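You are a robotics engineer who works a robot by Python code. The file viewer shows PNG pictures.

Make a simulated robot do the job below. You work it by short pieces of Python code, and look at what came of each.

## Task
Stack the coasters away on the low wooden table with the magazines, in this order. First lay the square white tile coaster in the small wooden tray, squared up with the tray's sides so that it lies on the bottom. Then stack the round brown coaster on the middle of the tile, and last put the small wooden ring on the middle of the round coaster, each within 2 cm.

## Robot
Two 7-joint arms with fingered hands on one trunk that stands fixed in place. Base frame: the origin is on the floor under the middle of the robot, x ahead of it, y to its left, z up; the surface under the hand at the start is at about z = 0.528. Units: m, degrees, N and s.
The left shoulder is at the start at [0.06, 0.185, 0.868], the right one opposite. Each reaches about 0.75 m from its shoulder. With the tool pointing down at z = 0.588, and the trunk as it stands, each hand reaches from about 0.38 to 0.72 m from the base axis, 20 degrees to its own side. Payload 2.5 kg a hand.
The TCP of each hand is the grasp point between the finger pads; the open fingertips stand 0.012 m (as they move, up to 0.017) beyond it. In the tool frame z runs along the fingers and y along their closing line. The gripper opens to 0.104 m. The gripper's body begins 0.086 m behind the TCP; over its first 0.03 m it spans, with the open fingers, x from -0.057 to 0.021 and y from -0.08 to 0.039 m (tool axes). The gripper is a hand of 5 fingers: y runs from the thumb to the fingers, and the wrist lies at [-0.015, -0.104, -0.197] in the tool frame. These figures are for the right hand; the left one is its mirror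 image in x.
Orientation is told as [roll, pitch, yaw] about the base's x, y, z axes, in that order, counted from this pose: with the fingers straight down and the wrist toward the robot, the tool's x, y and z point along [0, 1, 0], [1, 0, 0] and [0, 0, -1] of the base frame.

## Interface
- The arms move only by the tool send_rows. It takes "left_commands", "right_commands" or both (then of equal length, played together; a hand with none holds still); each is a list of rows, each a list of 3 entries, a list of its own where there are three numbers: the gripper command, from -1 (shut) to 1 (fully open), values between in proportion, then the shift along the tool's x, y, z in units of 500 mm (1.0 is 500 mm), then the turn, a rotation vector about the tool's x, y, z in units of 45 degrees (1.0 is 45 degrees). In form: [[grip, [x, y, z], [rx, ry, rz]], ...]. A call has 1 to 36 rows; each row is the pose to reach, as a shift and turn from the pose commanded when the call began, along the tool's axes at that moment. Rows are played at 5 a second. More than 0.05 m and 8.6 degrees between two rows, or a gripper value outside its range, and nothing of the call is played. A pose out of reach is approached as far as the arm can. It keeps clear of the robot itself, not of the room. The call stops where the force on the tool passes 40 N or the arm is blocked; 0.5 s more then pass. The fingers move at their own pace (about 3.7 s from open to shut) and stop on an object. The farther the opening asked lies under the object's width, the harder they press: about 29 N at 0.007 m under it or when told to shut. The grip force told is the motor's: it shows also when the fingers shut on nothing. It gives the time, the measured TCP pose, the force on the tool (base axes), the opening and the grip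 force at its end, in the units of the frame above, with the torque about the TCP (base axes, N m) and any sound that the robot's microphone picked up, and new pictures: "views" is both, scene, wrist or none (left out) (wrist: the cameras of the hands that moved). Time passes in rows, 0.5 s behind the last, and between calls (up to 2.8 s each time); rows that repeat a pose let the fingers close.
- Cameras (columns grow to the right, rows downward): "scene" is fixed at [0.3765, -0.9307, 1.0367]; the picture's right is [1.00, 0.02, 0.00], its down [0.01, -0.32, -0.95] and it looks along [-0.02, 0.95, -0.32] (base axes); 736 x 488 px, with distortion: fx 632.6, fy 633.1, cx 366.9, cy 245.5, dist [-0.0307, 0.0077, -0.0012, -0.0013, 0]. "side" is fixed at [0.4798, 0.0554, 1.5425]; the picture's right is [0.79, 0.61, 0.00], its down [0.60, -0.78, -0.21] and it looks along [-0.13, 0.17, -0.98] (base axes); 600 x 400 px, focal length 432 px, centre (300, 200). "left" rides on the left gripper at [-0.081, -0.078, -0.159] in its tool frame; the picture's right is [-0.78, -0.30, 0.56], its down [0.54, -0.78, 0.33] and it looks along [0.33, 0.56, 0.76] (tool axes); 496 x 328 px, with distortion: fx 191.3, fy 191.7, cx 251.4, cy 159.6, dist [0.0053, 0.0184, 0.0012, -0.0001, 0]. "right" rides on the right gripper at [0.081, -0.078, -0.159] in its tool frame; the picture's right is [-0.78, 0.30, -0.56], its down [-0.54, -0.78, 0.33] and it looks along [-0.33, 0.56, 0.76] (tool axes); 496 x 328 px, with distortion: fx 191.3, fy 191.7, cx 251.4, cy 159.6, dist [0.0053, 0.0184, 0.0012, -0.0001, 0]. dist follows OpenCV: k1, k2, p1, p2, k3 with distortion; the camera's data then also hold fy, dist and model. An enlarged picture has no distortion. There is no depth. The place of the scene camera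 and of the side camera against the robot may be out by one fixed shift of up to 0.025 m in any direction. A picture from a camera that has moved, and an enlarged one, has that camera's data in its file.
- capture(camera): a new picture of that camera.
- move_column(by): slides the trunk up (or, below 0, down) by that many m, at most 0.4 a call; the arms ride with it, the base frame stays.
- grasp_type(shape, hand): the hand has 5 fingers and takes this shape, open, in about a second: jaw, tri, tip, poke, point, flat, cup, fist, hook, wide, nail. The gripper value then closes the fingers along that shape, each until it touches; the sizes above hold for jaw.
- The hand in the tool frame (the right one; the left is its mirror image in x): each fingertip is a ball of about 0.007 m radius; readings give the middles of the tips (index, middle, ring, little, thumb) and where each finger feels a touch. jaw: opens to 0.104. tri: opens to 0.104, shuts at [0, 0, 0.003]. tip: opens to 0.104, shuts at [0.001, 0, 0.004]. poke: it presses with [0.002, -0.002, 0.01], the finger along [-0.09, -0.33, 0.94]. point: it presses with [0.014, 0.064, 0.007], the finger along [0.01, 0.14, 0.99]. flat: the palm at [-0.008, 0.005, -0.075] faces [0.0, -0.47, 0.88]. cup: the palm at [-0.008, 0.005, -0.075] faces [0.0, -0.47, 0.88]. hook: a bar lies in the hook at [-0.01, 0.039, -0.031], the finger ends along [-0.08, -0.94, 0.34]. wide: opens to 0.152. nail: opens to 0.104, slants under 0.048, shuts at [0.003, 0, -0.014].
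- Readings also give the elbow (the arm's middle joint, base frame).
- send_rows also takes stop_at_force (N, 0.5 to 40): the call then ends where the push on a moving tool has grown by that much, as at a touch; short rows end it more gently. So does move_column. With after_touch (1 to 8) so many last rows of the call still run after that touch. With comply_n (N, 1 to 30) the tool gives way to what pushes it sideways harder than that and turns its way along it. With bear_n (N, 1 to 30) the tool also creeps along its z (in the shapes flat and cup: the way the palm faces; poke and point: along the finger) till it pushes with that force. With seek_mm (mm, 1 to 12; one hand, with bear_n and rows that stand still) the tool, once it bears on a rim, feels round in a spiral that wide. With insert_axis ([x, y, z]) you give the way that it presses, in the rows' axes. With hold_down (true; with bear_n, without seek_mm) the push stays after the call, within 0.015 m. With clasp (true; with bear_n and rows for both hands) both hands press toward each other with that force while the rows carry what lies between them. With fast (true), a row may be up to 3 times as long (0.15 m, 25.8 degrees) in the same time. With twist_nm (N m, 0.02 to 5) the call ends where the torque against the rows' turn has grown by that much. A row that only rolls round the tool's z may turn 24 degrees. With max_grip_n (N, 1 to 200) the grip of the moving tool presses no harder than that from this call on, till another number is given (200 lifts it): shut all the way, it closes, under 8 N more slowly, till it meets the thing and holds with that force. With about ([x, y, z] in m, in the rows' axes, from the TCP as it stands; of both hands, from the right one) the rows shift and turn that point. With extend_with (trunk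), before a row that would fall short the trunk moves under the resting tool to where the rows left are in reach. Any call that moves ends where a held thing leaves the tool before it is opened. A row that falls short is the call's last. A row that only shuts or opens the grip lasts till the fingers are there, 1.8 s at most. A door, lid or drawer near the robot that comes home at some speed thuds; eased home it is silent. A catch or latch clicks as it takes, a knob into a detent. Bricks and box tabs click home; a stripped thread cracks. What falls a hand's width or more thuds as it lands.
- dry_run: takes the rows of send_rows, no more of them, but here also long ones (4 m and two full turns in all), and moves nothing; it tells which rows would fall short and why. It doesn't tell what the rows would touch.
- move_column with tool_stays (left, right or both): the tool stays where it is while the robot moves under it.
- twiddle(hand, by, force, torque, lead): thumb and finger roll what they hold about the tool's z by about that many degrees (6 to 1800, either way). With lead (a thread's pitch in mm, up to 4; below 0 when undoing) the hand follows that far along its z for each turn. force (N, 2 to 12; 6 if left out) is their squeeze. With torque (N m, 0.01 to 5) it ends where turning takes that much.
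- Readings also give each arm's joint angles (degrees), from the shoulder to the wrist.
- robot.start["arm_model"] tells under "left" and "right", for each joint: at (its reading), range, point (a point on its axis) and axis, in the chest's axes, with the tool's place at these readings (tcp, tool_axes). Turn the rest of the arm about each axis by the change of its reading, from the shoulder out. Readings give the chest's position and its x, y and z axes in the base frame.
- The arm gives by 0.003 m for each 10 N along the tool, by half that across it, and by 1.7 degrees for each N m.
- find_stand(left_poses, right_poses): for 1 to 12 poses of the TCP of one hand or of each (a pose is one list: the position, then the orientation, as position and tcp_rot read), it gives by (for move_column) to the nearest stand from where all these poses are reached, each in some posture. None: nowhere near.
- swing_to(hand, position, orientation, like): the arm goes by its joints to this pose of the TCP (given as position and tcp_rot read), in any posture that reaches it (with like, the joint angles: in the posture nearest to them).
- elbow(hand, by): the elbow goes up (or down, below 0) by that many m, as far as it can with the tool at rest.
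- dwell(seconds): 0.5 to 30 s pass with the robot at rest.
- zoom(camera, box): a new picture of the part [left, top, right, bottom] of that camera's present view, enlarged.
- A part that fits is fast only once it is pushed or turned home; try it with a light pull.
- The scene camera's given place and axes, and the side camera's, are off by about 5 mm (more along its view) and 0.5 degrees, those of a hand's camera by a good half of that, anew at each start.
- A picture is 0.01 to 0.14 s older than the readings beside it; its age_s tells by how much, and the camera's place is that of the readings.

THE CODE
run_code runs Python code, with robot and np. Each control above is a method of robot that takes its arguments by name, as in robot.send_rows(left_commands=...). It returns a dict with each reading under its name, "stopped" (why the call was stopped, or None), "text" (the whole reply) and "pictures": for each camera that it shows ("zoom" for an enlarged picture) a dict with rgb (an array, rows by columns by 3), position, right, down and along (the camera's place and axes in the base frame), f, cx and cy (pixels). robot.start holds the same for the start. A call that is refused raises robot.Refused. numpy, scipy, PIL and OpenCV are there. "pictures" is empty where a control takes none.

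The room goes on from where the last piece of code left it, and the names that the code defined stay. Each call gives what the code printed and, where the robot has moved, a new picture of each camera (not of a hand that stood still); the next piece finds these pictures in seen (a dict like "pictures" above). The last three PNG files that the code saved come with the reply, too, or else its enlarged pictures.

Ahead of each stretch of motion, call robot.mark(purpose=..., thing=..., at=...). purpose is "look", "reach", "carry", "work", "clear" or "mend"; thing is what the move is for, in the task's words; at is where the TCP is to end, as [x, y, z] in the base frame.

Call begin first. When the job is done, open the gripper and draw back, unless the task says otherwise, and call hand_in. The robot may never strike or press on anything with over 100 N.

Request:
begin()

```text
The code runs in /workdir/runs/start0.
time: 0.0
left_position: [0.2589, 0.4004, 0.7702]
left_tcp_rot: [0.0, 0.1, 0.0]
left_wrist_force: [-0.5, 0.0, -0.6]
left_ft_torque: [-0.01, 0.0, 0.01]
left_opening: 0.1035
left_grip_force: 0.1
left_shape: jaw
left_fingertips: [[-0.0059, 0.0579, 0.0028], [0.011, 0.0583, 0.0048], [0.0282, 0.0595, 0.0002], [0.0429, 0.0568, -0.0195], [0.0, -0.0583, 0.0017]]
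left_joint angles: [-37.8, 59.6, 87.3, 128.2, 90.3, -102.8, 8.0]
left_elbow: [-0.0114, 0.4269, 0.7741]
right_position: [0.4109, 0.0585, 0.7833]
right_tcp_rot: [0.0, 0.2, 0.0]
right_wrist_force: [0.1, -0.1, -0.7]
right_ft_torque: [0.03, -0.02, 0.0]
right_opening: 0.1037
right_grip_force: 0.1
right_shape: jaw
right_fingertips: [[0.006, 0.0579, 0.0031], [-0.0109, 0.0589, 0.0031], [-0.0284, 0.0583, -0.0004], [-0.0432, 0.0567, -0.0188], [-0.0001, -0.0589, 0.0025]]
right_joint angles: [109.3, 10.0, -84.4, 104.7, -106.4, 96.6, -87.1]
right_elbow: [0.3136, -0.2123, 0.9592]
trunk travel left (down, up): [-0.423, 0.427]
chest position: [0.003, 0.0024, 0.8672]
chest axes: [[1.0, -0.0002, -0.0024], [0.0002, 1.0, -0.0021], [0.0024, 0.0021, 1.0]]
at 0 s; pictures: scene, right, left, side
```

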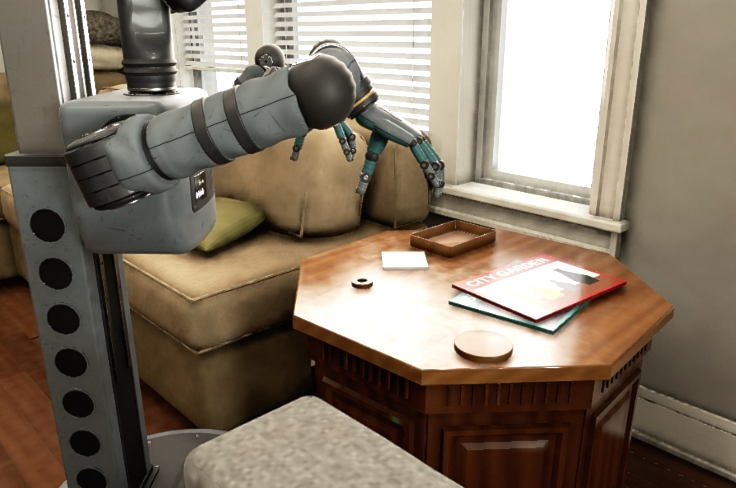

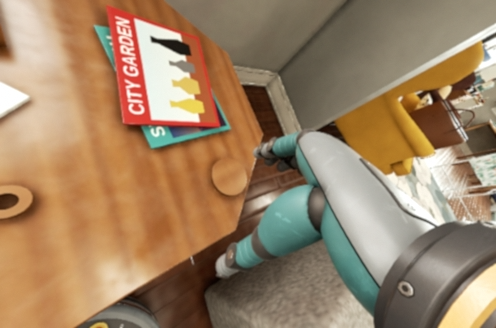

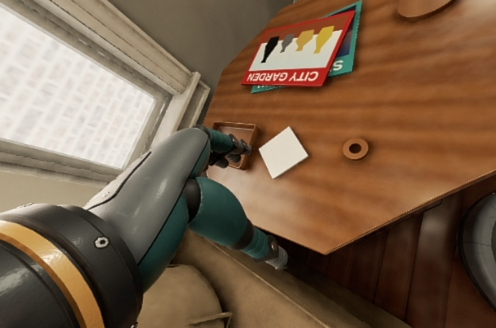

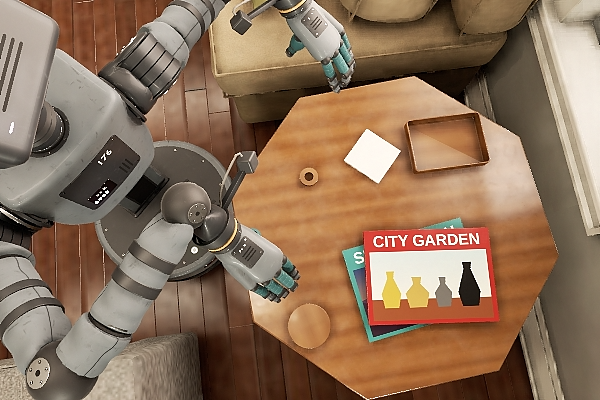

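```python
print(robot.start.keys())
P=robot.start['pictures']
for k,v in P.items(): print(k,{a:b for a,b in v.items() if a!='rgb'})
print(robot.start['arm_model'])
z1=robot.zoom(camera='side',box=[330,95,510,215])
z2=robot.zoom(camera='scene',box=[340,200,510,313])
z3=robot.zoom(camera='scene',box=[430,310,550,390])
for z in (z1,z2,z3): print({a:b for a,b in z['pictures']['zoom'].items() if a!='rgb'}, z['pictures']['zoom']['rgb'].shape)
```

```text
dict_keys(['stopped', 'text', 'time', 'left_position', 'left_tcp_rot', 'left_wrist_force', 'left_ft_torque', 'left_opening', 'left_grip_force', 'left_shape', 'left_fingertips', 'left_joint angles', 'left_elbow', 'right_position', 'right_tcp_rot', 'right_wrist_force', 'right_ft_torque', 'right_opening', 'right_grip_force', 'right_shape', 'right_fingertips', 'right_joint angles', 'right_elbow', 'trunk travel left (down, up)', 'chest position', 'chest axes', 'pictures', 'arm_model'])
scene {'position': array([ 0.3765, -0.9307,  1.0367]), 'right': array([0.9999, 0.0167, 0.    ]), 'down': array([ 0.0054, -0.32  , -0.9474]), 'along': array([-0.0158,  0.9473, -0.3201]), 'f': 632.6, 'cx': 366.9, 'cy': 245.5, 'fy': 633.1, 'dist': array([-0.0307,  0.0077, -0.0012, -0.0013,  0.    ]), 'model': 'radial', 'age_s': 0.092}
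right {'position': array([0.3325, 0.1397, 0.9415]), 'right': array([ 0.2971, -0.7754,  0.5572]), 'down': array([-0.7771, -0.5355, -0.3307]), 'along': array([ 0.5549, -0.3347, -0.7616]), 'f': 191.3, 'cx': 251.4, 'cy': 159.6, 'fy': 191.7, 'dist': array([ 0.0053,  0.0184,  0.0012, -0.0001,  0.    ]), 'model': 'radial', 'age_s': 0.048}
left {'position': array([0.1803, 0.3195, 0.9292]), 'right': array([-0.2971, -0.7765, -0.5557]), 'down': array([-0.7759,  0.5354, -0.3335]), 'along': array([ 0.5565,  0.3321, -0.7616]), 'f': 191.3, 'cx': 251.4, 'cy': 159.6, 'fy': 191.7, 'dist': array([ 0.0053,  0.0184,  0.0012, -0.0001,  0.    ]), 'model': 'radial', 'age_s': 0.021}
side {'position': array([0.4798, 0.0554, 1.5425]), 'right': array([0.7932, 0.609 , 0.    ]), 'down': array([ 0.5951, -0.775 , -0.2127]), 'along': array([-0.1295,  0.1687, -0.9771]), 'f': 431.7, 'cx': 300.0, 'cy': 200.0, 'age_s': 0.084}
{'left': {'at': [-37.84, 59.6, 87.26, 128.2, 90.34, -102.8, 7.95], 'range': [[-66.0, 170.0], [-23.0, 147.0], [-147.0, 147.0], [2.0, 144.0], [-164.0, 164.0], [-115.0, 115.0], [-172.0, 172.0]], 'point': [[0.0579, 0.1229, 0.0004], [0.0579, 0.1831, 0.0005], [0.0329, 0.2531, -0.0318], [-0.0143, 0.4263, -0.094], [0.0396, 0.4349, -0.0302], [0.1498, 0.411, 0.1016], [0.183, 0.4111, 0.0578]], 'axis': [[0.0, -1.0, -0.0021], [0.7912, 0.0013, -0.6116], [0.3095, -0.8634, 0.3984], [0.7651, -0.0228, -0.6436], [-0.6352, 0.1379, -0.76], [-0.1105, -0.99, -0.0872], [-0.6047, -0.0027, 0.7965]], 'slides': [False, False, False, False, False, False, False], 'tcp': [0.2549, 0.3967, -0.0953], 'tool_axes': [[0.0004, 1.0, 0.0036], [1.0, -0.0004, 0.0036], [0.0036, 0.0036, -1.0]]}, 'right': {'at': [109.27, 10.0, -84.41, 104.66, -106.43, 96.57, -87.06], 'range': [[-66.0, 170.0], [-23.0, 147.0], [-147.0, 147.0], [2.0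, 144.0], [-164.0, 164.0], [-115.0, 115.0], [-172.0, 172.0]], 'point': [[0.0579, -0.1267, -0.0002], [0.0579, -0.1869, -0.0003], [0.1332, -0.201, 0.0262], [0.3113, -0.2143, 0.091], [0.3211, -0.1318, 0.1033], [0.3022, 0.0402, 0.1143], [0.3355, 0.0403, 0.0705]], 'axis': [[0.0, -1.0, -0.0021], [0.3323, 0.002, -0.9432], [0.9289, -0.1743, 0.3268], [-0.3466, -0.098, 0.9329], [-0.1088, 0.992, 0.0638], [-0.7956, -0.0484, -0.6039], [0.6045, 0.0022, -0.7966]], 'slides': [False, False, False, False, False, False, False], 'tcp': [0.4074, 0.0558, -0.0825], 'tool_axes': [[0.0009, 1.0, 0.0035], [1.0, -0.0009, 0.0034], [0.0034, 0.0035, -1.0]]}}
{'position': array([0.4798, 0.0554, 1.5425]), 'right': array([0.7932, 0.609 , 0.    ]), 'down': array([ 0.5951, -0.775 , -0.2127]), 'along': array([-0.1295,  0.1687, -0.9771]), 'f': 1439.1, 'cx': -100.0, 'cy': 350.0, 'age_s': 0.084} (400, 600, 3)
{'position': array([ 0.3765, -0.9307,  1.0367]), 'right': array([0.9999, 0.0167, 0.    ]), 'down': array([ 0.0054, -0.32  , -0.9474]), 'along': array([-0.0158,  0.9473, -0.3201]), 'f': 2718.6, 'cx': 117.3, 'cy': 195.4, 'age_s': 0.092} (486, 736, 3)
{'position': array([ 0.3765, -0.9307,  1.0367]), 'right': array([0.9999, 0.0167, 0.    ]), 'down': array([ 0.0054, -0.32  , -0.9474]), 'along': array([-0.0158,  0.9473, -0.3201]), 'f': 3811.0, 'cx': -377.1, 'cy': -389.1, 'age_s': 0.092} (486, 736, 3)
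at 0 s; pictures: 002_zoom.png, 003_zoom.png, 004_zoom.png
```

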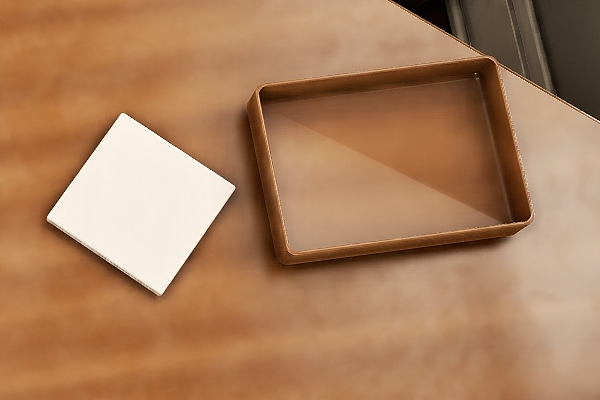

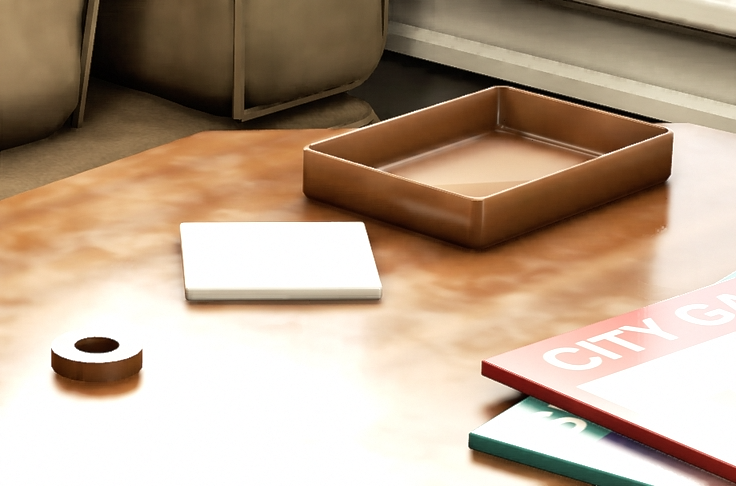

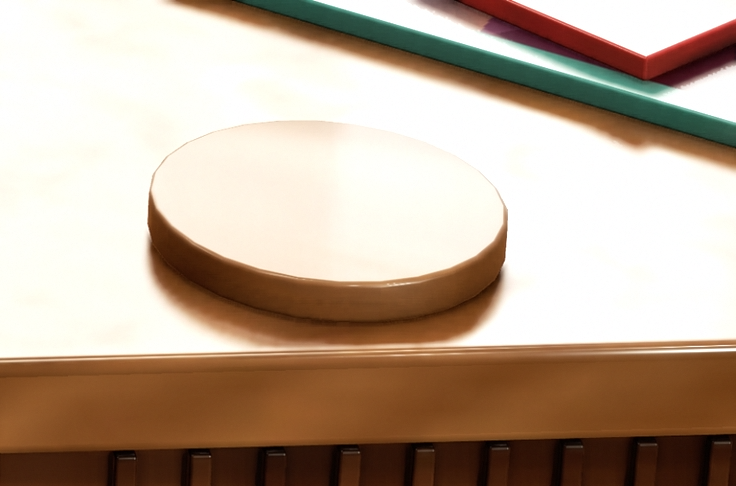

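```python
import cv2
from PIL import Image
from scipy.spatial.transform import Rotation as Rot
def ray(p,u,v):
    fx=p['f'];fy=p.get('fy',fx)
    if 'dist' in p:
        K=np.array([[fx,0,p['cx']],[0,fy,p['cy']],[0,0,1.]])
        x,y=cv2.undistortPoints(np.array([[[u,v]]],float),K,np.array(p['dist']))[0,0]
    else: x,y=(u-p['cx'])/fx,(v-p['cy'])/fy
    d=np.array(p['along'])+x*np.array(p['right'])+y*np.array(p['down'])
    return np.array(p['position']),d/np.linalg.norm(d)
def onz(p,u,v,z):
    o,d=ray(p,u,v); return o+d*(z-o[2])/d[2]
def tri(*obs):
    A=np.zeros((3,3));b=np.zeros(3);R=[]
    for p,u,v in obs:
        o,d=ray(p,u,v);M=np.eye(3)-np.outer(d,d);A+=M;b+=M@o;R.append((o,M))
    x=np.linalg.solve(A,b)
    return x,[float(np.linalg.norm(M@(x-o))) for o,M in R]
def proj(p,X):
    X=np.atleast_2d(X)-np.array(p['position'])
    c=np.stack([X@np.array(p['right']),X@np.array(p['down']),X@np.array(p['along'])],1)
    fx=p['f'];fy=p.get('fy',fx)
    K=np.array([[fx,0,p['cx']],[0,fy,p['cy']],[0,0,1.]])
    return cv2.projectPoints(c,np.zeros(3),np.zeros(3),K,np.array(p.get('dist',np.zeros(5)),float))[0][:,0]
np.set_printoptions(precision=4,suppress=True,linewidth=150)
S=z1['pictures']['zoom'];C=z2['pictures']['zoom'];C3=z3['pictures']['zoom']
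# tile corners
for a,b in [((122,112),(180,223)),((236,186),(364,222)),((161,293),(382,289)),((46,218),(185,290))]:
    print('tile',tri((S,*a),(C,*b)),onz(S,*a,0.536),onz(C,*b,0.536))
for a,b in [((256,85),(301,147)),((496,55),(500,84)),((537,224),(677,130)),((287,255),(480,201))]:
    print('tray',tri((S,*a),(C,*b)),onz(S,*a,0.556),onz(C,*b,0.556))
z4=robot.zoom(camera='left',box=[200,100,320,190])
z5=robot.zoom(camera='side',box=[265,140,355,200])
z6=robot.zoom(camera='side',box=[260,290,360,357])
```

```text
tile (array([0.378 , 0.466 , 0.5505]), [0.009367620144659063, 0.009367620144658875]) [0.367 0.473 0.536] [0.3876 0.5035 0.536 ]
tile (array([0.4773, 0.4701, 0.5497]), [0.010224710017949518, 0.010224710017949378]) [0.467  0.4771 0.536 ] [0.4905 0.5069 0.536 ]
tile (array([0.4802, 0.3726, 0.5474]), [0.009889232262512397, 0.009889232262512402]) [0.4702 0.3773 0.536 ] [0.4925 0.4007 0.536 ]
tile (array([0.3809, 0.3676, 0.5485]), [0.00858303210121192, 0.008583032101211904]) [0.3709 0.3724 0.536 ] [0.3897 0.3975 0.536 ]
tray (array([0.4456, 0.5318, 0.573 ]), [0.010128737346325932, 0.010128737346326]) [0.4347 0.5414 0.556 ] [0.4584 0.5818 0.556 ]
tray (array([0.5708, 0.6558, 0.5736]), [0.011152258365123732, 0.011152258365123676]) [0.5612 0.6681 0.556 ] [0.5897 0.7146 0.556 ]
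tray (array([0.6622, 0.5666, 0.5719]), [0.010815764513498508, 0.010815764513498574]) [0.6543 0.5763 0.556 ] [0.6836 0.6189 0.556 ]
tray (array([0.5355, 0.4407, 0.5717]), [0.010907018929199892, 0.010907018929200037]) [0.5254 0.4484 0.556 ] [0.552  0.4856 0.556 ]
at 0 s; pictures: 005_zoom.png, 006_zoom.png, 007_zoom.png
```

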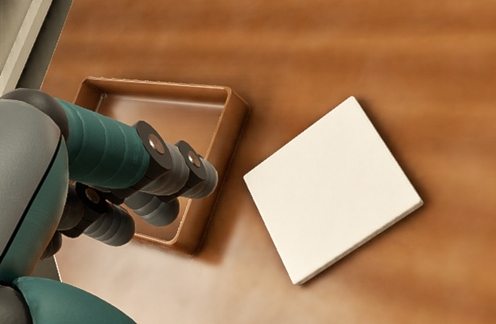

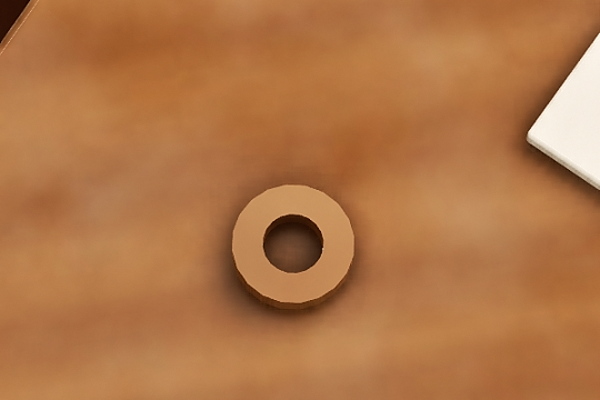

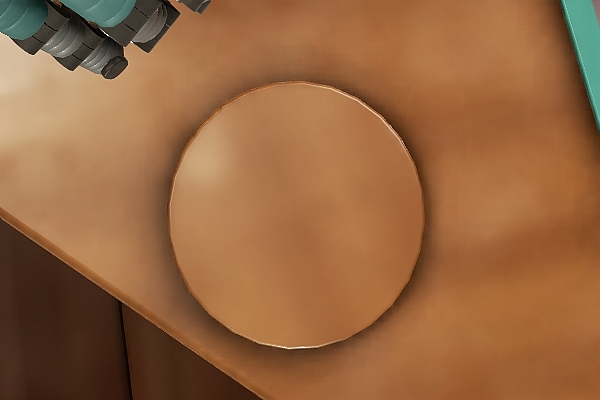

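```python
L=z4['pictures']['zoom'];S5=z5['pictures']['zoom'];S6=z6['pictures']['zoom']
for a in [(294,283),(243,177),(353,96),(423,201)]: print('tile L',onz(L,*a,0.537))
for a in [(84,75),(233,85),(173,246)]: print('tray L',onz(L,*a,0.558))
print('ring L',onz(P['left'],355,148,0.538),'ring R',onz(P['right'],8,201,0.538),'ring S',onz(S5,293,243,0.538),'ring C',onz(C,97,347,0.538))
print('round R',onz(P['right'],230,177,0.538),'round S',onz(S6,297,215,0.538),'round C',onz(C3,328,201,0.538))
z7=robot.zoom(camera='right',box=[180,140,290,213])
z8=robot.zoom(camera='right',box=[0,60,240,230])
z9=robot.zoom(camera='left',box=[310,115,400,175])
```

```text
tile L [0.3849 0.4561 0.537 ]
tile L [0.4819 0.4599 0.537 ]
tile L [0.4847 0.3615 0.537 ]
tile L [0.3862 0.3578 0.537 ]
tray L [0.6676 0.5555 0.558 ]
tray L [0.543  0.4308 0.558 ]
tray L [0.4509 0.5227 0.558 ]
ring L [0.3468 0.2745 0.538 ] ring R [0.3424 0.2726 0.538 ] ring S [0.3284 0.288  0.538 ] ring C [0.3458 0.312  0.538 ]
round R [ 0.5457 -0.0004  0.538 ] round S [0.5394 0.0128 0.538 ] round C [0.5582 0.0317 0.538 ]
at 0 s; pictures: 008_zoom.png, 009_zoom.png, 010_zoom.png
```

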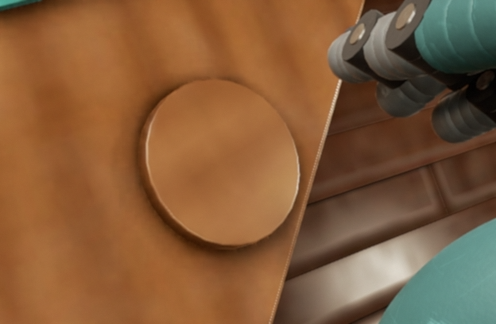

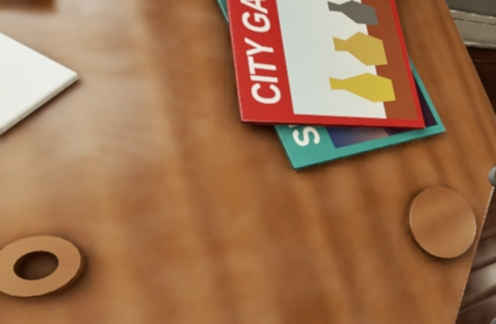

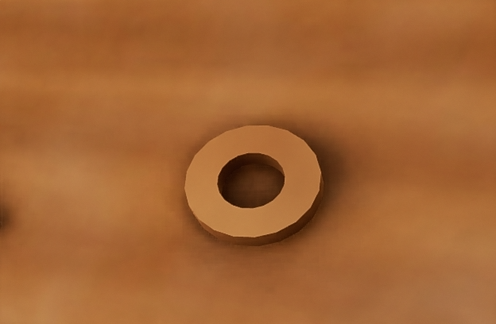

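```python
z10=robot.zoom(camera='side',box=[325,205,535,345])
z11=robot.zoom(camera='scene',box=[435,230,645,370])
z12=robot.zoom(camera='left',box=[230,0,380,100])
```

```text
at 0 s; pictures: 011_zoom.png, 012_zoom.png, 013_zoom.png
```

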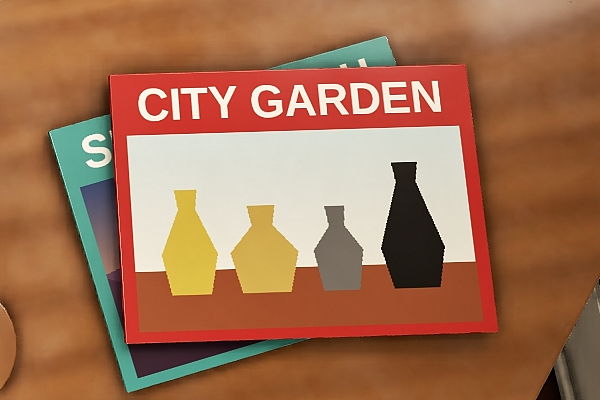

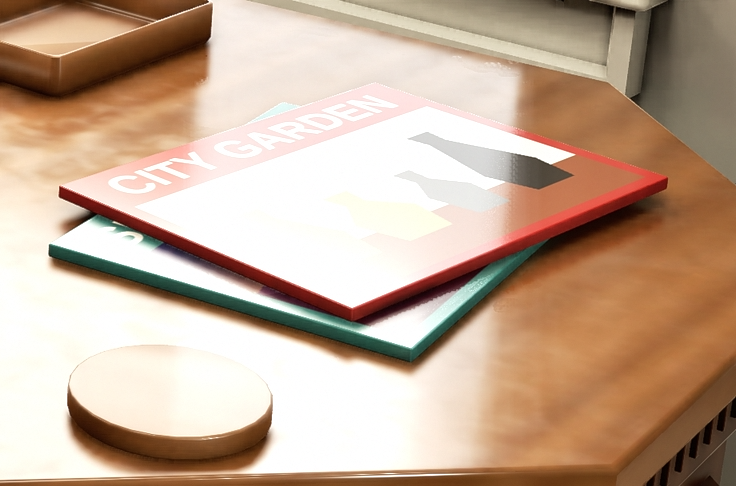

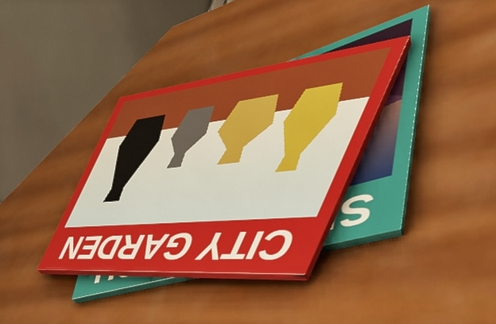

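```python
from scipy.optimize import least_squares
Z=lambda z:z['pictures']['zoom']
obs=[] # (name, cam, pic, u, v)
def add(n,c,p,u,v): obs.append((n,c,{k:w for k,w in p.items() if k!='rgb'},u,v))
for i,(a,b,l) in enumerate([((122,111.5),(180,223),(294,284)),((236.5,186),(364,222),(243,177)),((161,293),(382,289),(353,96)),((45.5,217),(185,290),(423,201))]):
    add(f't{i}','side',S,*a);add(f't{i}','scene',C,*b);add(f't{i}','left',L,*l)
add('t2','right',Z(z8),77,74)
for i,(a,b,l) in enumerate([((258,87),(304,147),(172,243)),((494,57),(500,86),None),((534,222),(673,130),(86,77)),((289,253),(480,199),(231,87))]):
    add(f'y{i}','side',S,*a);add(f'y{i}','scene',C,*b)
    if l: add(f'y{i}','left',L,*l)
add('ring','side',S5,293,243.5);add('ring','scene',C,97,347);add('ring','left',Z(z9),252,180.5);add('ring','right',Z(z8),36,265)
add('round','side',S6,297,215);add('round','scene',C3,328,198);add('round','right',Z(z7),222,162)
for n,s,c,l,r in [('m0',(109,75),(59,187),(306,275),(241,121)),('m1',(466,64),(375,82),(37,269),None),('m2',(498,331),(668,177),(120,96),None),('m3',(126,342),(353,308),(410,36),(425,126)),('g0',(49,131),(49,245),(402,229),(296,166)),('g3',(128,391),(412,349),(429,5),(445,130))]:
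    add(n,'side',Z(z10),*s);add(n,'scene',Z(z11),*c);add(n,'left',Z(z12),*l)
    if r: add(n,'right',Z(z8),*r)
cams=['side','scene','left','right']
def corr(p,c,x):
    i=cams.index(c);t=x[6*i:6*i+3];r=x[6*i+3:6*i+6]
    B=np.stack([p['right'],p['down'],p['along']],1)
    B2=B@Rot.from_rotvec(r).as_matrix()
    q=dict(p);q['position']=np.array(p['position'])+B@t;q['right'],q['down'],q['along']=B2.T
    return q
known={}
def bundle(extra=None):
    names=sorted({o[0] for o in obs if o[0] not in known})
    X0=[tri(*[(o[2],o[3],o[4]) for o in obs if o[0]==n])[0] for n in names]
    def res(x):
        pts=dict(zip(names,x[24:].reshape(-1,3)));pts.update(known);r=[]
        for n,c,p,u,v in obs:
            q=corr(p,c,x);e=proj(q,pts[n])[0]-[u,v]
            sig=np.hypot(1.0,(0.0015 if n in known else 0.0005)*p['f']/np.linalg.norm(pts[n]-p['position']))
            r+=list(e/sig)
        for i,c in enumerate(cams):
            r+=list(x[6*i:6*i+3]/(0.015 if i<2 else 0.002));r+=list(x[6*i+3:6*i+6]/np.radians(0.4 if i<2 else 0.25))
        if extra: r+=extra(pts)
        return np.array(r)
    s=least_squares(res,np.r_[np.zeros(24),np.ravel(X0)],x_scale=0.01,loss='soft_l1',f_scale=2)
    return s.x[:24],dict(zip(names,s.x[24:].reshape(-1,3))),s
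def ex(p):
    r=[]
    for g in ('t','y','m'):
        zs=np.array([p[f'{g}{i}'][2] for i in range(4)]);r+=list((zs-zs.mean())/0.0005)
    return r
cx,pts,s=bundle(ex)
print(cx.reshape(4,6),s.cost)
for k,v in pts.items(): print(k,v)
def sides(g):
    for i in range(4):
        d=pts[f'{g}{(i+1)%4}']-pts[f'{g}{i}'];print(g,i,np.linalg.norm(d),np.degrees(np.arctan2(d[1],d[0])))
sides('t');sides('y')
```

```text
[[ 0.0019  0.0115  0.0084 -0.0061  0.0018  0.008 ]
 [ 0.0011  0.0109  0.01   -0.0032 -0.0038  0.0018]
 [ 0.0004  0.0009 -0.0017 -0.0024 -0.001   0.0032]
 [ 0.     -0.0014  0.0009  0.0006  0.0005 -0.0005]] 16.641042266840923
g0 [0.5101 0.1798 0.5353]
g3 [0.676  0.0544 0.5358]
m0 [0.5217 0.245  0.5433]
m1 [0.7471 0.4258 0.5435]
m2 [0.8774 0.2631 0.5436]
m3 [0.6529 0.0833 0.5437]
ring [0.343  0.2752 0.5374]
round [0.5485 0.0021 0.5394]
t0 [0.3827 0.4582 0.535 ]
t1 [0.4818 0.4616 0.5348]
t2 [0.4841 0.3624 0.5346]
t3 [0.3849 0.3588 0.5347]
y0 [0.452  0.5234 0.5577]
y1 [0.5752 0.6449 0.5577]
y2 [0.6635 0.5561 0.5577]
y3 [0.54   0.4334 0.5579]
t 0 0.09912831295167326 1.9613522244265895
t 1 0.09914946140638746 -88.6490804276619
t 2 0.0992426728500336 -177.89421979052625
t 3 0.09940090621109313 91.28671679458837
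y 0 0.1730185276410894 44.602755320971355
y 1 0.1252433659050344 -45.16356811379008
y 2 0.17408427997572348 -135.1932982392385
y 3 0.12586333910289677 134.35066258901062
at 0 s; pictures: none, as the robot has not moved
```

```python
z13=robot.zoom(camera='scene',box=[335,232,445,305])
z14=robot.zoom(camera='scene',box=[320,105,470,205])
z15=robot.zoom(camera='side',box=[397,108,499,176])
```

```text
at 0 s; pictures: 014_zoom.png, 015_zoom.png, 016_zoom.png
```

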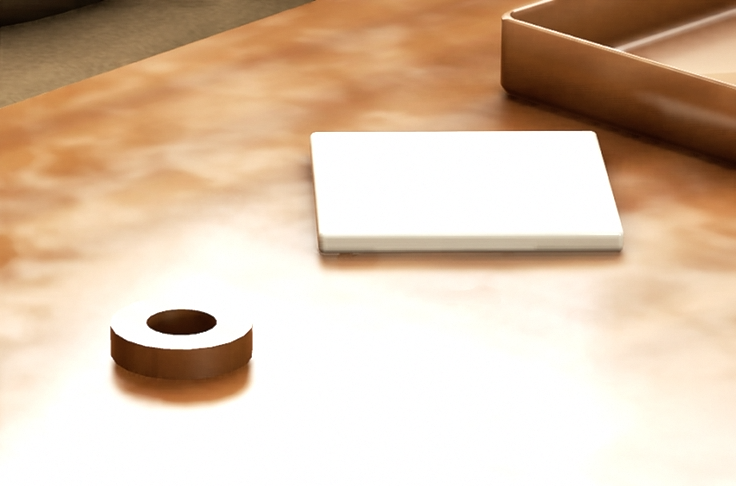

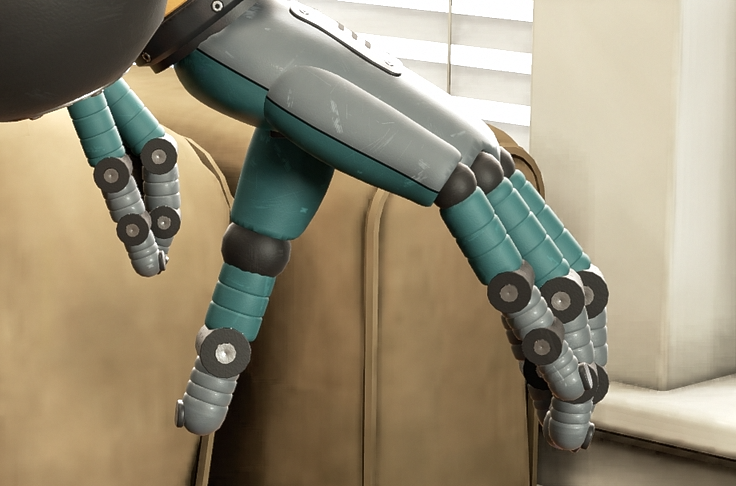

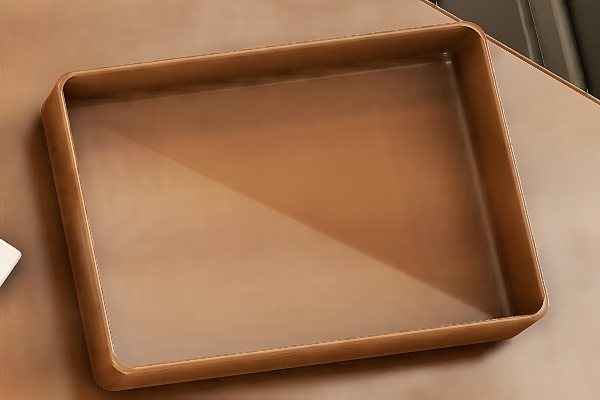

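```python
q=corr(Z(z13),'scene',cx)
def height(q,top,bot,zt):
    X=onz(q,*top,zt);o,d=ray(q,*bot);t=np.linalg.norm(X[:2]-o[:2])/np.linalg.norm(d[:2]);return X,zt-(o+t*d)[2]
print('tile',height(q,(470,234),(470,251.5),0.5348), onz(q,318,236,0.5348),onz(q,623.5,236,0.5348))
print('ring',height(q,(182,349),(182,379),0.5374), onz(q,110,329,0.5374),onz(q,253,329,0.5374))
print('tray',height(q,(505,15),(505,93),0.5577))
print(Z(z13)['rgb'][228:258,470])
q=corr(C3,'scene',cx)
print('round',height(q,(340,281),(340,321),0.5394), onz(q,148,200,0.5394),onz(q,508,215,0.5394))
q=corr(S6,'side',cx)
for a,b in [((169,215),(425,215)),((297,81),(297,349))]: print(np.linalg.norm(onz(q,*a,.5394)-onz(q,*b,.5394)))
q=corr(Z(z15),'side',cx)
TC=np.mean([pts[f'y{i}'] for i in range(4)],0);ya=np.radians(44.65);U=np.array([np.cos(ya),np.sin(ya),0]);V=np.array([-np.sin(ya),np.cos(ya),0])
for a in [(85,220),(78,220),(513,170),(518,170),(270,50),(270,45),(330,343),(330,349)]:
    d=onz(q,*a,0.5577)-TC;print(a,d@U,d@V)
print(TC)
poses=[[0.4334,0.4103,0.538,0,0,1.7],[0.4334,0.4103,0.62,0,0,1.7],[0.5577,0.5395,0.541,0,0,44.6],[0.5577,0.5395,0.61,0,0,44.6],[0.5485,0.002,0.538,0,0,0],[0.5485,0.002,0.62,0,0,0],[0.343,0.275,0.53,0,0,20],[0.343,0.275,0.62,0,0,20]]
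for ps in [poses]+[[p] for p in poses]:
    try: print(robot.find_stand(left_poses=ps)['text'])
    except Exception as e: print('ERR',e)
```

```text
tile (array([0.4344, 0.3608, 0.5348]), np.float64(0.0060991835409298645)) [0.3849 0.3583 0.5348] [0.4842 0.3595 0.5348]
ring (array([0.3434, 0.2551, 0.5374]), np.float64(0.00980744918149179)) [0.321  0.2709 0.5374] [0.3647 0.2714 0.5374]
tray (array([0.4527, 0.5225, 0.5577]), np.float64(0.029674310299708906))
[[255 255 254]
 [255 255 255]
 [255 255 254]
 [255 255 251]
 [255 255 248]
 [255 254 241]
 [250 247 231]
 [240 234 217]
 [220 211 191]
 [213 202 180]
 [206 192 168]
 [195 180 156]
 [199 183 159]
 [197 181 157]
 [196 180 156]
 [199 184 160]
 [197 183 159]
 [197 181 158]
 [200 184 160]
 [197 180 156]
 [183 166 143]
 [161 144 122]
 [135 116  96]
 [112  88  68]
 [114  85  63]
 [135 102  78]
 [136 102  76]
 [135 100  73]
 [138 102  74]
 [148 108  79]]
round (array([ 0.5445, -0.0431,  0.5394]), np.float64(0.011617062724624039)) [0.4998 0.0009 0.5394] [ 0.5952 -0.0063  0.5394]
0.09490187244131078
0.09565379665522272
(85, 220) -0.08826479199940777 0.0008682357675252887
(78, 220) -0.09106008615548139 0.0012413984169367496
(513, 170) 0.08731873494608133 -0.001139207900849003
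(518, 170) 0.08932401303111456 -0.0014069019005292153
(270, 50) 0.00021788137783449452 0.06268419978919991
(270, 45) 0.0006540101231649947 0.06482440523892724
(330, 343) -0.0009841791396170956 -0.062734984304875
(330, 349) -0.0014934699922189067 -0.0651735704696582
[0.5577 0.5395 0.5578]
by: None
by: 0.0
by: 0.0
by: None
by: None
by: 0.0
by: 0.1
by: 0.0
by: 0.1
at 0 s; pictures: scene, side
```

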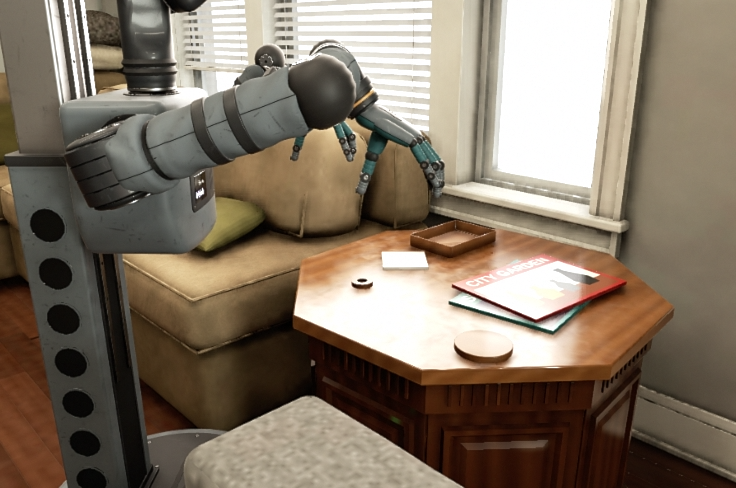

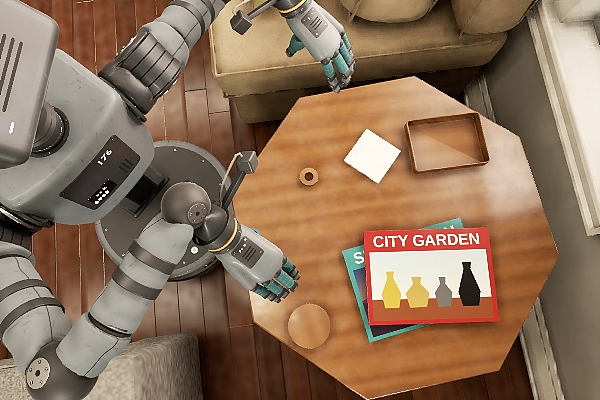

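```python
R0=np.array([[0,1,0],[1,0,0],[0,0,-1.]]).T
def Rm(rpy): return Rot.from_euler('xyz',rpy,degrees=True).as_matrix()@R0
def rpy_of(R): return Rot.from_matrix(R@R0.T).as_euler('xyz',degrees=True)
AM=robot.start['arm_model']
def fk(hand,qd,chest=None):
    m=AM[hand];chest=np.array(robot.start['chest position'] if chest is None else chest);CA=np.array(robot.start['chest axes']).T
    R=np.eye(3);t=np.zeros(3);P_=[]
    for i in range(7):
        a=np.array(m['axis'][i]);a/=np.linalg.norm(a);p=np.array(m['point'][i])
        P_.append(R@p+t)
        Ri=Rot.from_rotvec(a*np.radians(qd[i]-m['at'][i])).as_matrix()
        t=t+R@(p-Ri@p);R=R@Ri
    return chest+CA@(R@np.array(m['tcp'])+t),CA@R@np.array(m['tool_axes']).T,[chest+CA@p for p in P_]
p,R,J=fk('left',robot.start['left_joint angles']);print(p,rpy_of(R),J)
for e in (2,10,15,20,25,30,40):
    qd=list(AM['left']['at']);qd[3]=e;J=fk('left',qd)[2];print(e,np.linalg.norm(J[5]-J[1]))
sh=J[1]
for back in (0,0.005,0.01,0.015,0.02):
    for pitch in (1,0,-2,-5):
        X=TC-U*back;X[2]=0.541
        w=X+Rm([0,pitch,44.6])@[0.015,-0.104,-0.197]
        print(back,pitch,round(np.linalg.norm((w-sh)[:2]),4),round(w[2],3),robot.find_stand(left_poses=[list(X)+[0,pitch,44.6]])['text'])
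```

```text
[0.2579 0.399  0.7708] [ 0.0936 -0.1488  0.0517] [array([0.0609, 0.1253, 0.8672]), array([0.0609, 0.1855, 0.8672]), array([0.0359, 0.2554, 0.8348]), array([-0.0114,  0.4285,  0.7723]), array([0.0426, 0.4372, 0.836 ]), array([0.1529, 0.4136, 0.9677]), array([0.1861, 0.4136, 0.9239])]
2 0.5255881220899592
10 0.5264667293153644
15 0.525714184945225
20 0.5239617318753159
25 0.5212127137514327
30 0.5174723760006631
40 0.5070481705909787
0 1 0.5083 0.74 by: None
0 0 0.5049 0.738 by: None
0 -2 0.4982 0.734 by: -0.1
0 -5 0.4883 0.728 by: -0.1
0.005 1 0.5034 0.74 by: None
0.005 0 0.5 0.738 by: None
0.005 -2 0.4932 0.734 by: -0.1
0.005 -5 0.4834 0.728 by: -0.1
0.01 1 0.4984 0.74 by: -0.1
0.01 0 0.495 0.738 by: -0.1
0.01 -2 0.4883 0.734 by: -0.1
0.01 -5 0.4785 0.728 by: -0.1
0.015 1 0.4935 0.74 by: -0.1
0.015 0 0.4901 0.738 by: -0.1
0.015 -2 0.4834 0.734 by: -0.1
0.015 -5 0.4736 0.728 by: -0.1
0.02 1 0.4886 0.74 by: -0.1
0.02 0 0.4852 0.738 by: -0.1
0.02 -2 0.4785 0.734 by: -0.1
0.02 -5 0.4686 0.728 by: -0.1
at 0 s; pictures: scene, side
```

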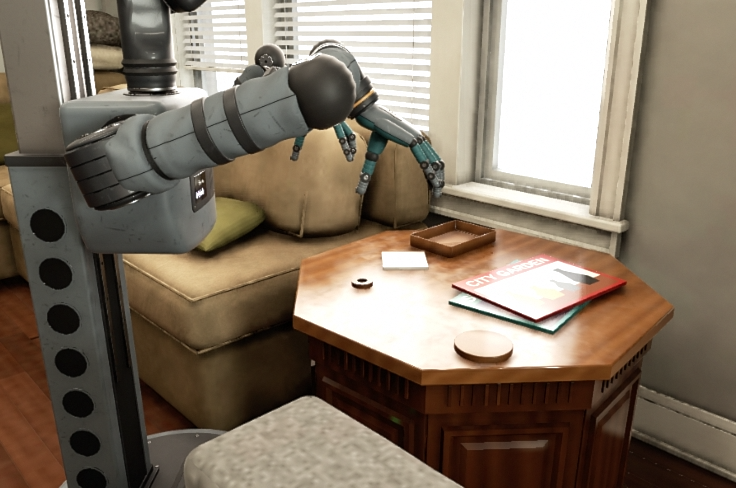

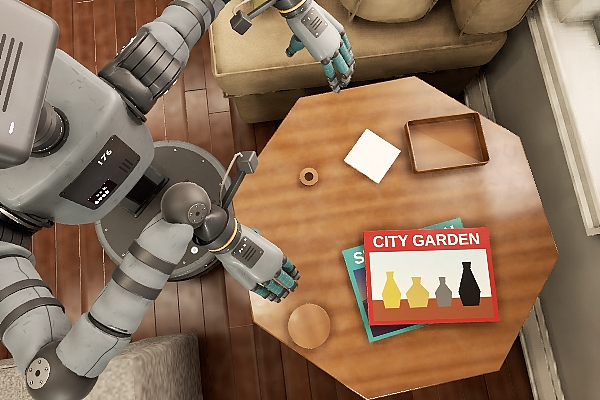

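```python
st=dict(robot.start)
def upd(r,show=True):
    for k,v in r.items():
        if k not in('pictures','text'): st[k]=v
    if show: print(r['text'])
    return r
def pose(h='left'): return np.array(st[h+'_position'],float),Rm(st[h+'_tcp_rot'])
def row(g,X,R,h='left'):
    p0,Ra=pose(h)
    return [float(np.clip(g,-1,1)),[float(a) for a in Ra.T@(np.array(X)-p0)/0.5],[float(a) for a in Rot.from_matrix(Ra.T@R).as_rotvec(degrees=True)/45]]
from math import comb
def curve(ctrl,rpy,g0,g1,h='left',vmax=0.036,wmax=6.5,n=None,rot_span=(0,1),g_span=(0,1),ret=False):
    p0,Ra=pose(h);cp=np.array([p0]+[np.array(c,float) for c in ctrl]);k=len(cp)-1
    t=np.linspace(0,1,400);B=sum(comb(k,i)*np.outer(t**i*(1-t)**(k-i),cp[i]) for i in range(k+1))
    sl=np.r_[0,np.cumsum(np.linalg.norm(np.diff(B,axis=0),axis=1))]
    rv=Rot.from_matrix(Ra.T@Rm(rpy)).as_rotvec()
    if n is None: n=int(max(3,np.ceil(1.5*sl[-1]/vmax),np.ceil(1.5*np.degrees(np.linalg.norm(rv))/wmax/(rot_span[1]-rot_span[0]))))
    sm=lambda u,sp=(0,1):(lambda w:3*w*w-2*w**3)(np.clip((u-sp[0])/(sp[1]-sp[0]),0,1))
    rows=[];ps=[]
    for i in range(1,n+1):
        u=i/n;X=np.array([np.interp(sm(u)*sl[-1],sl,B[:,j]) for j in range(3)])
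        R=Ra@Rot.from_rotvec(rv*sm(u,rot_span)).as_matrix()
        g=g1 if u>g_span[0] else g0
        rows.append(row(g,X,R,h));ps.append(np.r_[X,rpy_of(R)])
    return (rows,np.array(ps)) if ret else rows
gw=lambda o:2*o/0.152-1
gj=lambda o:2*o/0.104-1
TILE=np.mean([pts[f't{i}'] for i in range(4)],0)
robot.mark(purpose='reach',thing='square white tile coaster',at=[float(TILE[0]),float(TILE[1]),0.539])
upd(robot.grasp_type(shape='wide',hand='left'))
upd(robot.move_column(by=-0.1))
rows=curve([[TILE[0]-0.01,TILE[1],0.65],[TILE[0],TILE[1]-0.001,0.575]],[0,0,1.7],1,gw(0.118))
d=robot.dry_run(left_commands=rows);print(len(rows),d['text'],d.keys())
```

```text
time: 0.9
left_position: [0.2586, 0.4003, 0.7706]
left_tcp_rot: [-0.1, 0.1, 0.0]
left_wrist_force: [0.2, -0.2, 0.3]
left_ft_torque: [0.01, 0.01, -0.04]
left_opening: 0.1499
left_grip_force: 0.1
left_shape: wide
left_fingertips: [[-0.006, 0.0817, -0.0134], [0.0108, 0.0818, -0.0121], [0.0275, 0.0785, -0.0126], [0.0451, 0.0751, -0.035], [0.0001, -0.0829, -0.0127]]
left_joint angles: [-37.8, 59.7, 87.3, 128.1, 90.4, -102.9, 8.0]
left_elbow: [-0.0114, 0.4269, 0.7741]
right_position: [0.4107, 0.0585, 0.7828]
right_tcp_rot: [-0.1, 0.2, 0.1]
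right_wrist_force: [0.5, -0.6, 0.0]
right_ft_torque: [0.01, 0.03, -0.01]
right_opening: 0.1037
right_grip_force: 0.1
right_shape: jaw
right_fingertips: [[0.006, 0.0579, 0.0031], [-0.0109, 0.0589, 0.0031], [-0.0284, 0.0583, -0.0004], [-0.0432, 0.0567, -0.0188], [-0.0001, -0.0589, 0.0025]]
right_joint angles: [109.2, 10.0, -84.4, 104.7, -106.4, 96.6, -87.1]
right_elbow: [0.3136, -0.2123, 0.9592]
trunk travel left (down, up): [-0.423, 0.427]
chest position: [0.003, 0.0024, 0.8672]
chest axes: [[1.0, 0.0, -0.0024], [-0.0001, 1.0, -0.0021], [0.0024, 0.0021, 1.0]]
time: 2.7
left_position: [0.2574, 0.3999, 0.6704]
left_tcp_rot: [-0.1, 0.1, 0.0]
left_wrist_force: [0.6, 0.4, -0.1]
left_ft_torque: [-0.01, -0.02, 0.0]
left_opening: 0.1519
left_grip_force: 0.1
left_shape: wide
left_fingertips: [[-0.0058, 0.0819, -0.015], [0.011, 0.0832, -0.0131], [0.0279, 0.0835, -0.0172], [0.0459, 0.0762, -0.0362], [-0.0013, -0.0827, -0.016]]
left_joint angles: [-37.7, 59.8, 87.4, 128.0, 90.5, -103.0, 8.0]
left_elbow: [-0.0092, 0.4265, 0.6693]
right_position: [0.4091, 0.0599, 0.6837]
right_tcp_rot: [-0.1, 0.2, 0.0]
right_wrist_force: [0.3, 0.2, 0.3]
right_ft_torque: [0.01, 0.01, -0.02]
right_opening: 0.1037
right_grip_force: 0.0
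right_shape: jaw
right_fingertips: [[0.006, 0.0579, 0.0031], [-0.0109, 0.0589, 0.0031], [-0.0284, 0.0583, -0.0004], [-0.0432, 0.0567, -0.0188], [-0.0001, -0.0589, 0.0025]]
right_joint angles: [109.5, 10.0, -84.4, 104.5, -106.1, 96.6, -87.2]
right_elbow: [0.3135, -0.2149, 0.8551]
trunk travel left (down, up): [-0.323, 0.527]
chest position: [0.0021, 0.0027, 0.7684]
chest axes: [[1.0, 0.0, -0.0023], [0.0, 1.0, -0.0021], [0.0023, 0.0021, 1.0]]
9 every row is in reach
left fingertips at the last pose, as now bent (base frame): [[0.516, 0.405, 0.59], [0.517, 0.422, 0.588], [0.517, 0.439, 0.593], [0.508, 0.457, 0.612], [0.351, 0.405, 0.59]] dict_keys(['stopped', 'text', 'every row is in reach', 'left fingertips at the last pose, as now bent (base frame)', 'pictures'])
at 3 s; pictures: scene, right, left, side
```

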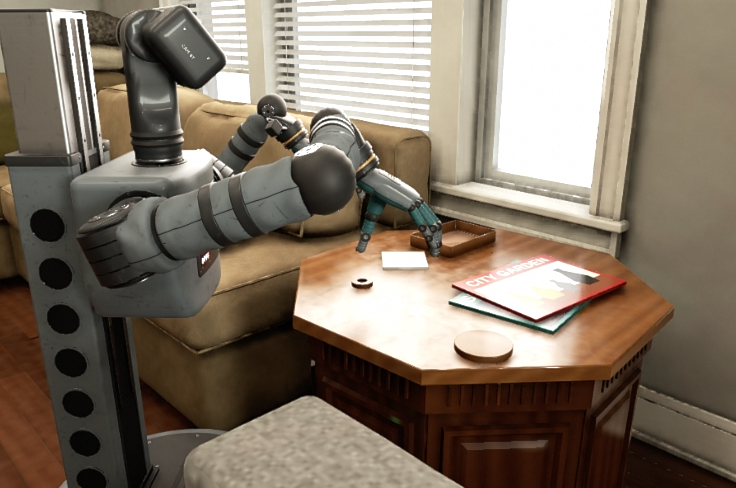

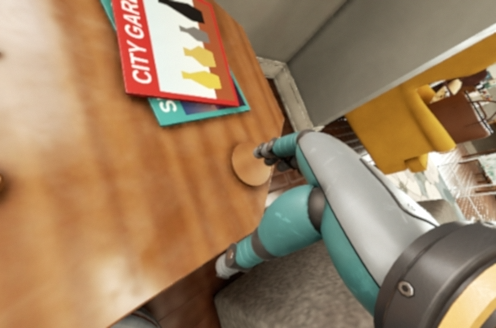

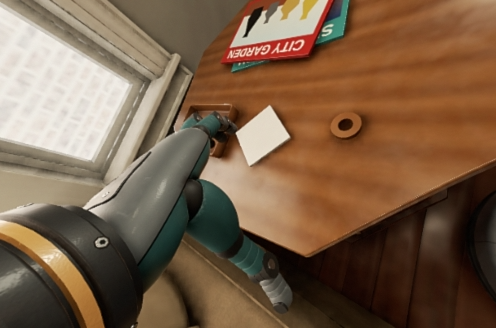

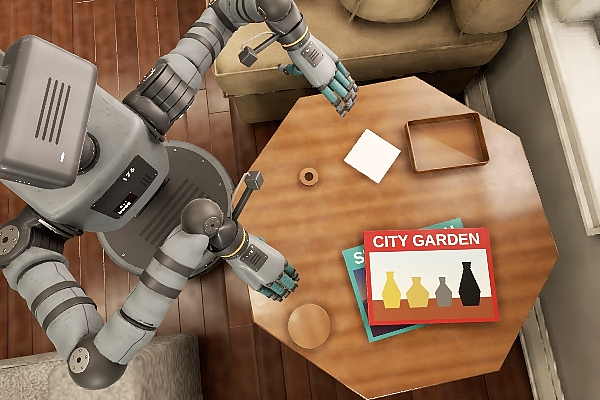

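```python
zA=robot.zoom(camera='left',box=[175,85,315,178])
rows=curve([[TILE[0]-0.015,TILE[1],0.65],[TILE[0]-0.0005,TILE[1]-0.002,0.572]],[0,0,1.7],1,gw(0.114))
r=upd(robot.send_rows(left_commands=rows))
zB=robot.zoom(camera='left',box=[190,110,400,270])
zC=robot.zoom(camera='side',box=[310,100,460,200])
```

```text
time: 5.6
left_position: [0.4336, 0.4079, 0.5723]
left_tcp_rot: [-0.2, 0.0, 1.4]
left_wrist_force: [0.0, 0.9, -0.3]
left_ft_torque: [-0.03, 0.0, -0.01]
left_opening: 0.1149
left_grip_force: 0.0
left_shape: wide
left_fingertips: [[-0.0053, 0.063, -0.0001], [0.0107, 0.0645, 0.0011], [0.0278, 0.0649, -0.0034], [0.0435, 0.0624, -0.0228], [0.0, -0.0651, -0.0011]]
left_joint angles: [-46.5, 88.0, 48.6, 104.3, 78.8, -56.5, 17.2]
left_elbow: [0.0753, 0.4559, 0.7615]
right_position: [0.4122, 0.0587, 0.683]
right_tcp_rot: [-0.1, 0.2, 0.0]
right_wrist_force: [-0.4, 0.0, -0.4]
right_ft_torque: [-0.01, -0.03, -0.01]
right_opening: 0.1037
right_grip_force: 0.1
right_shape: jaw
right_fingertips: [[0.006, 0.0579, 0.0031], [-0.0109, 0.0589, 0.0031], [-0.0284, 0.0583, -0.0004], [-0.0432, 0.0567, -0.0188], [-0.0001, -0.0589, 0.0025]]
right_joint angles: [109.5, 10.1, -84.4, 104.7, -106.2, 96.6, -87.0]
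right_elbow: [0.3144, -0.2122, 0.8584]
left joints allow a turn about the tool's z of: [90.0, -150.0]
trunk travel left (down, up): [-0.323, 0.527]
chest position: [0.0022, 0.0021, 0.7673]
chest axes: [[1.0, 0.0, -0.0032], [0.0, 1.0, -0.0023], [0.0032, 0.0023, 1.0]]
at 6 s; pictures: scene, left, side, 052_zoom.png, 054_zoom.png, 055_zoom.png
```

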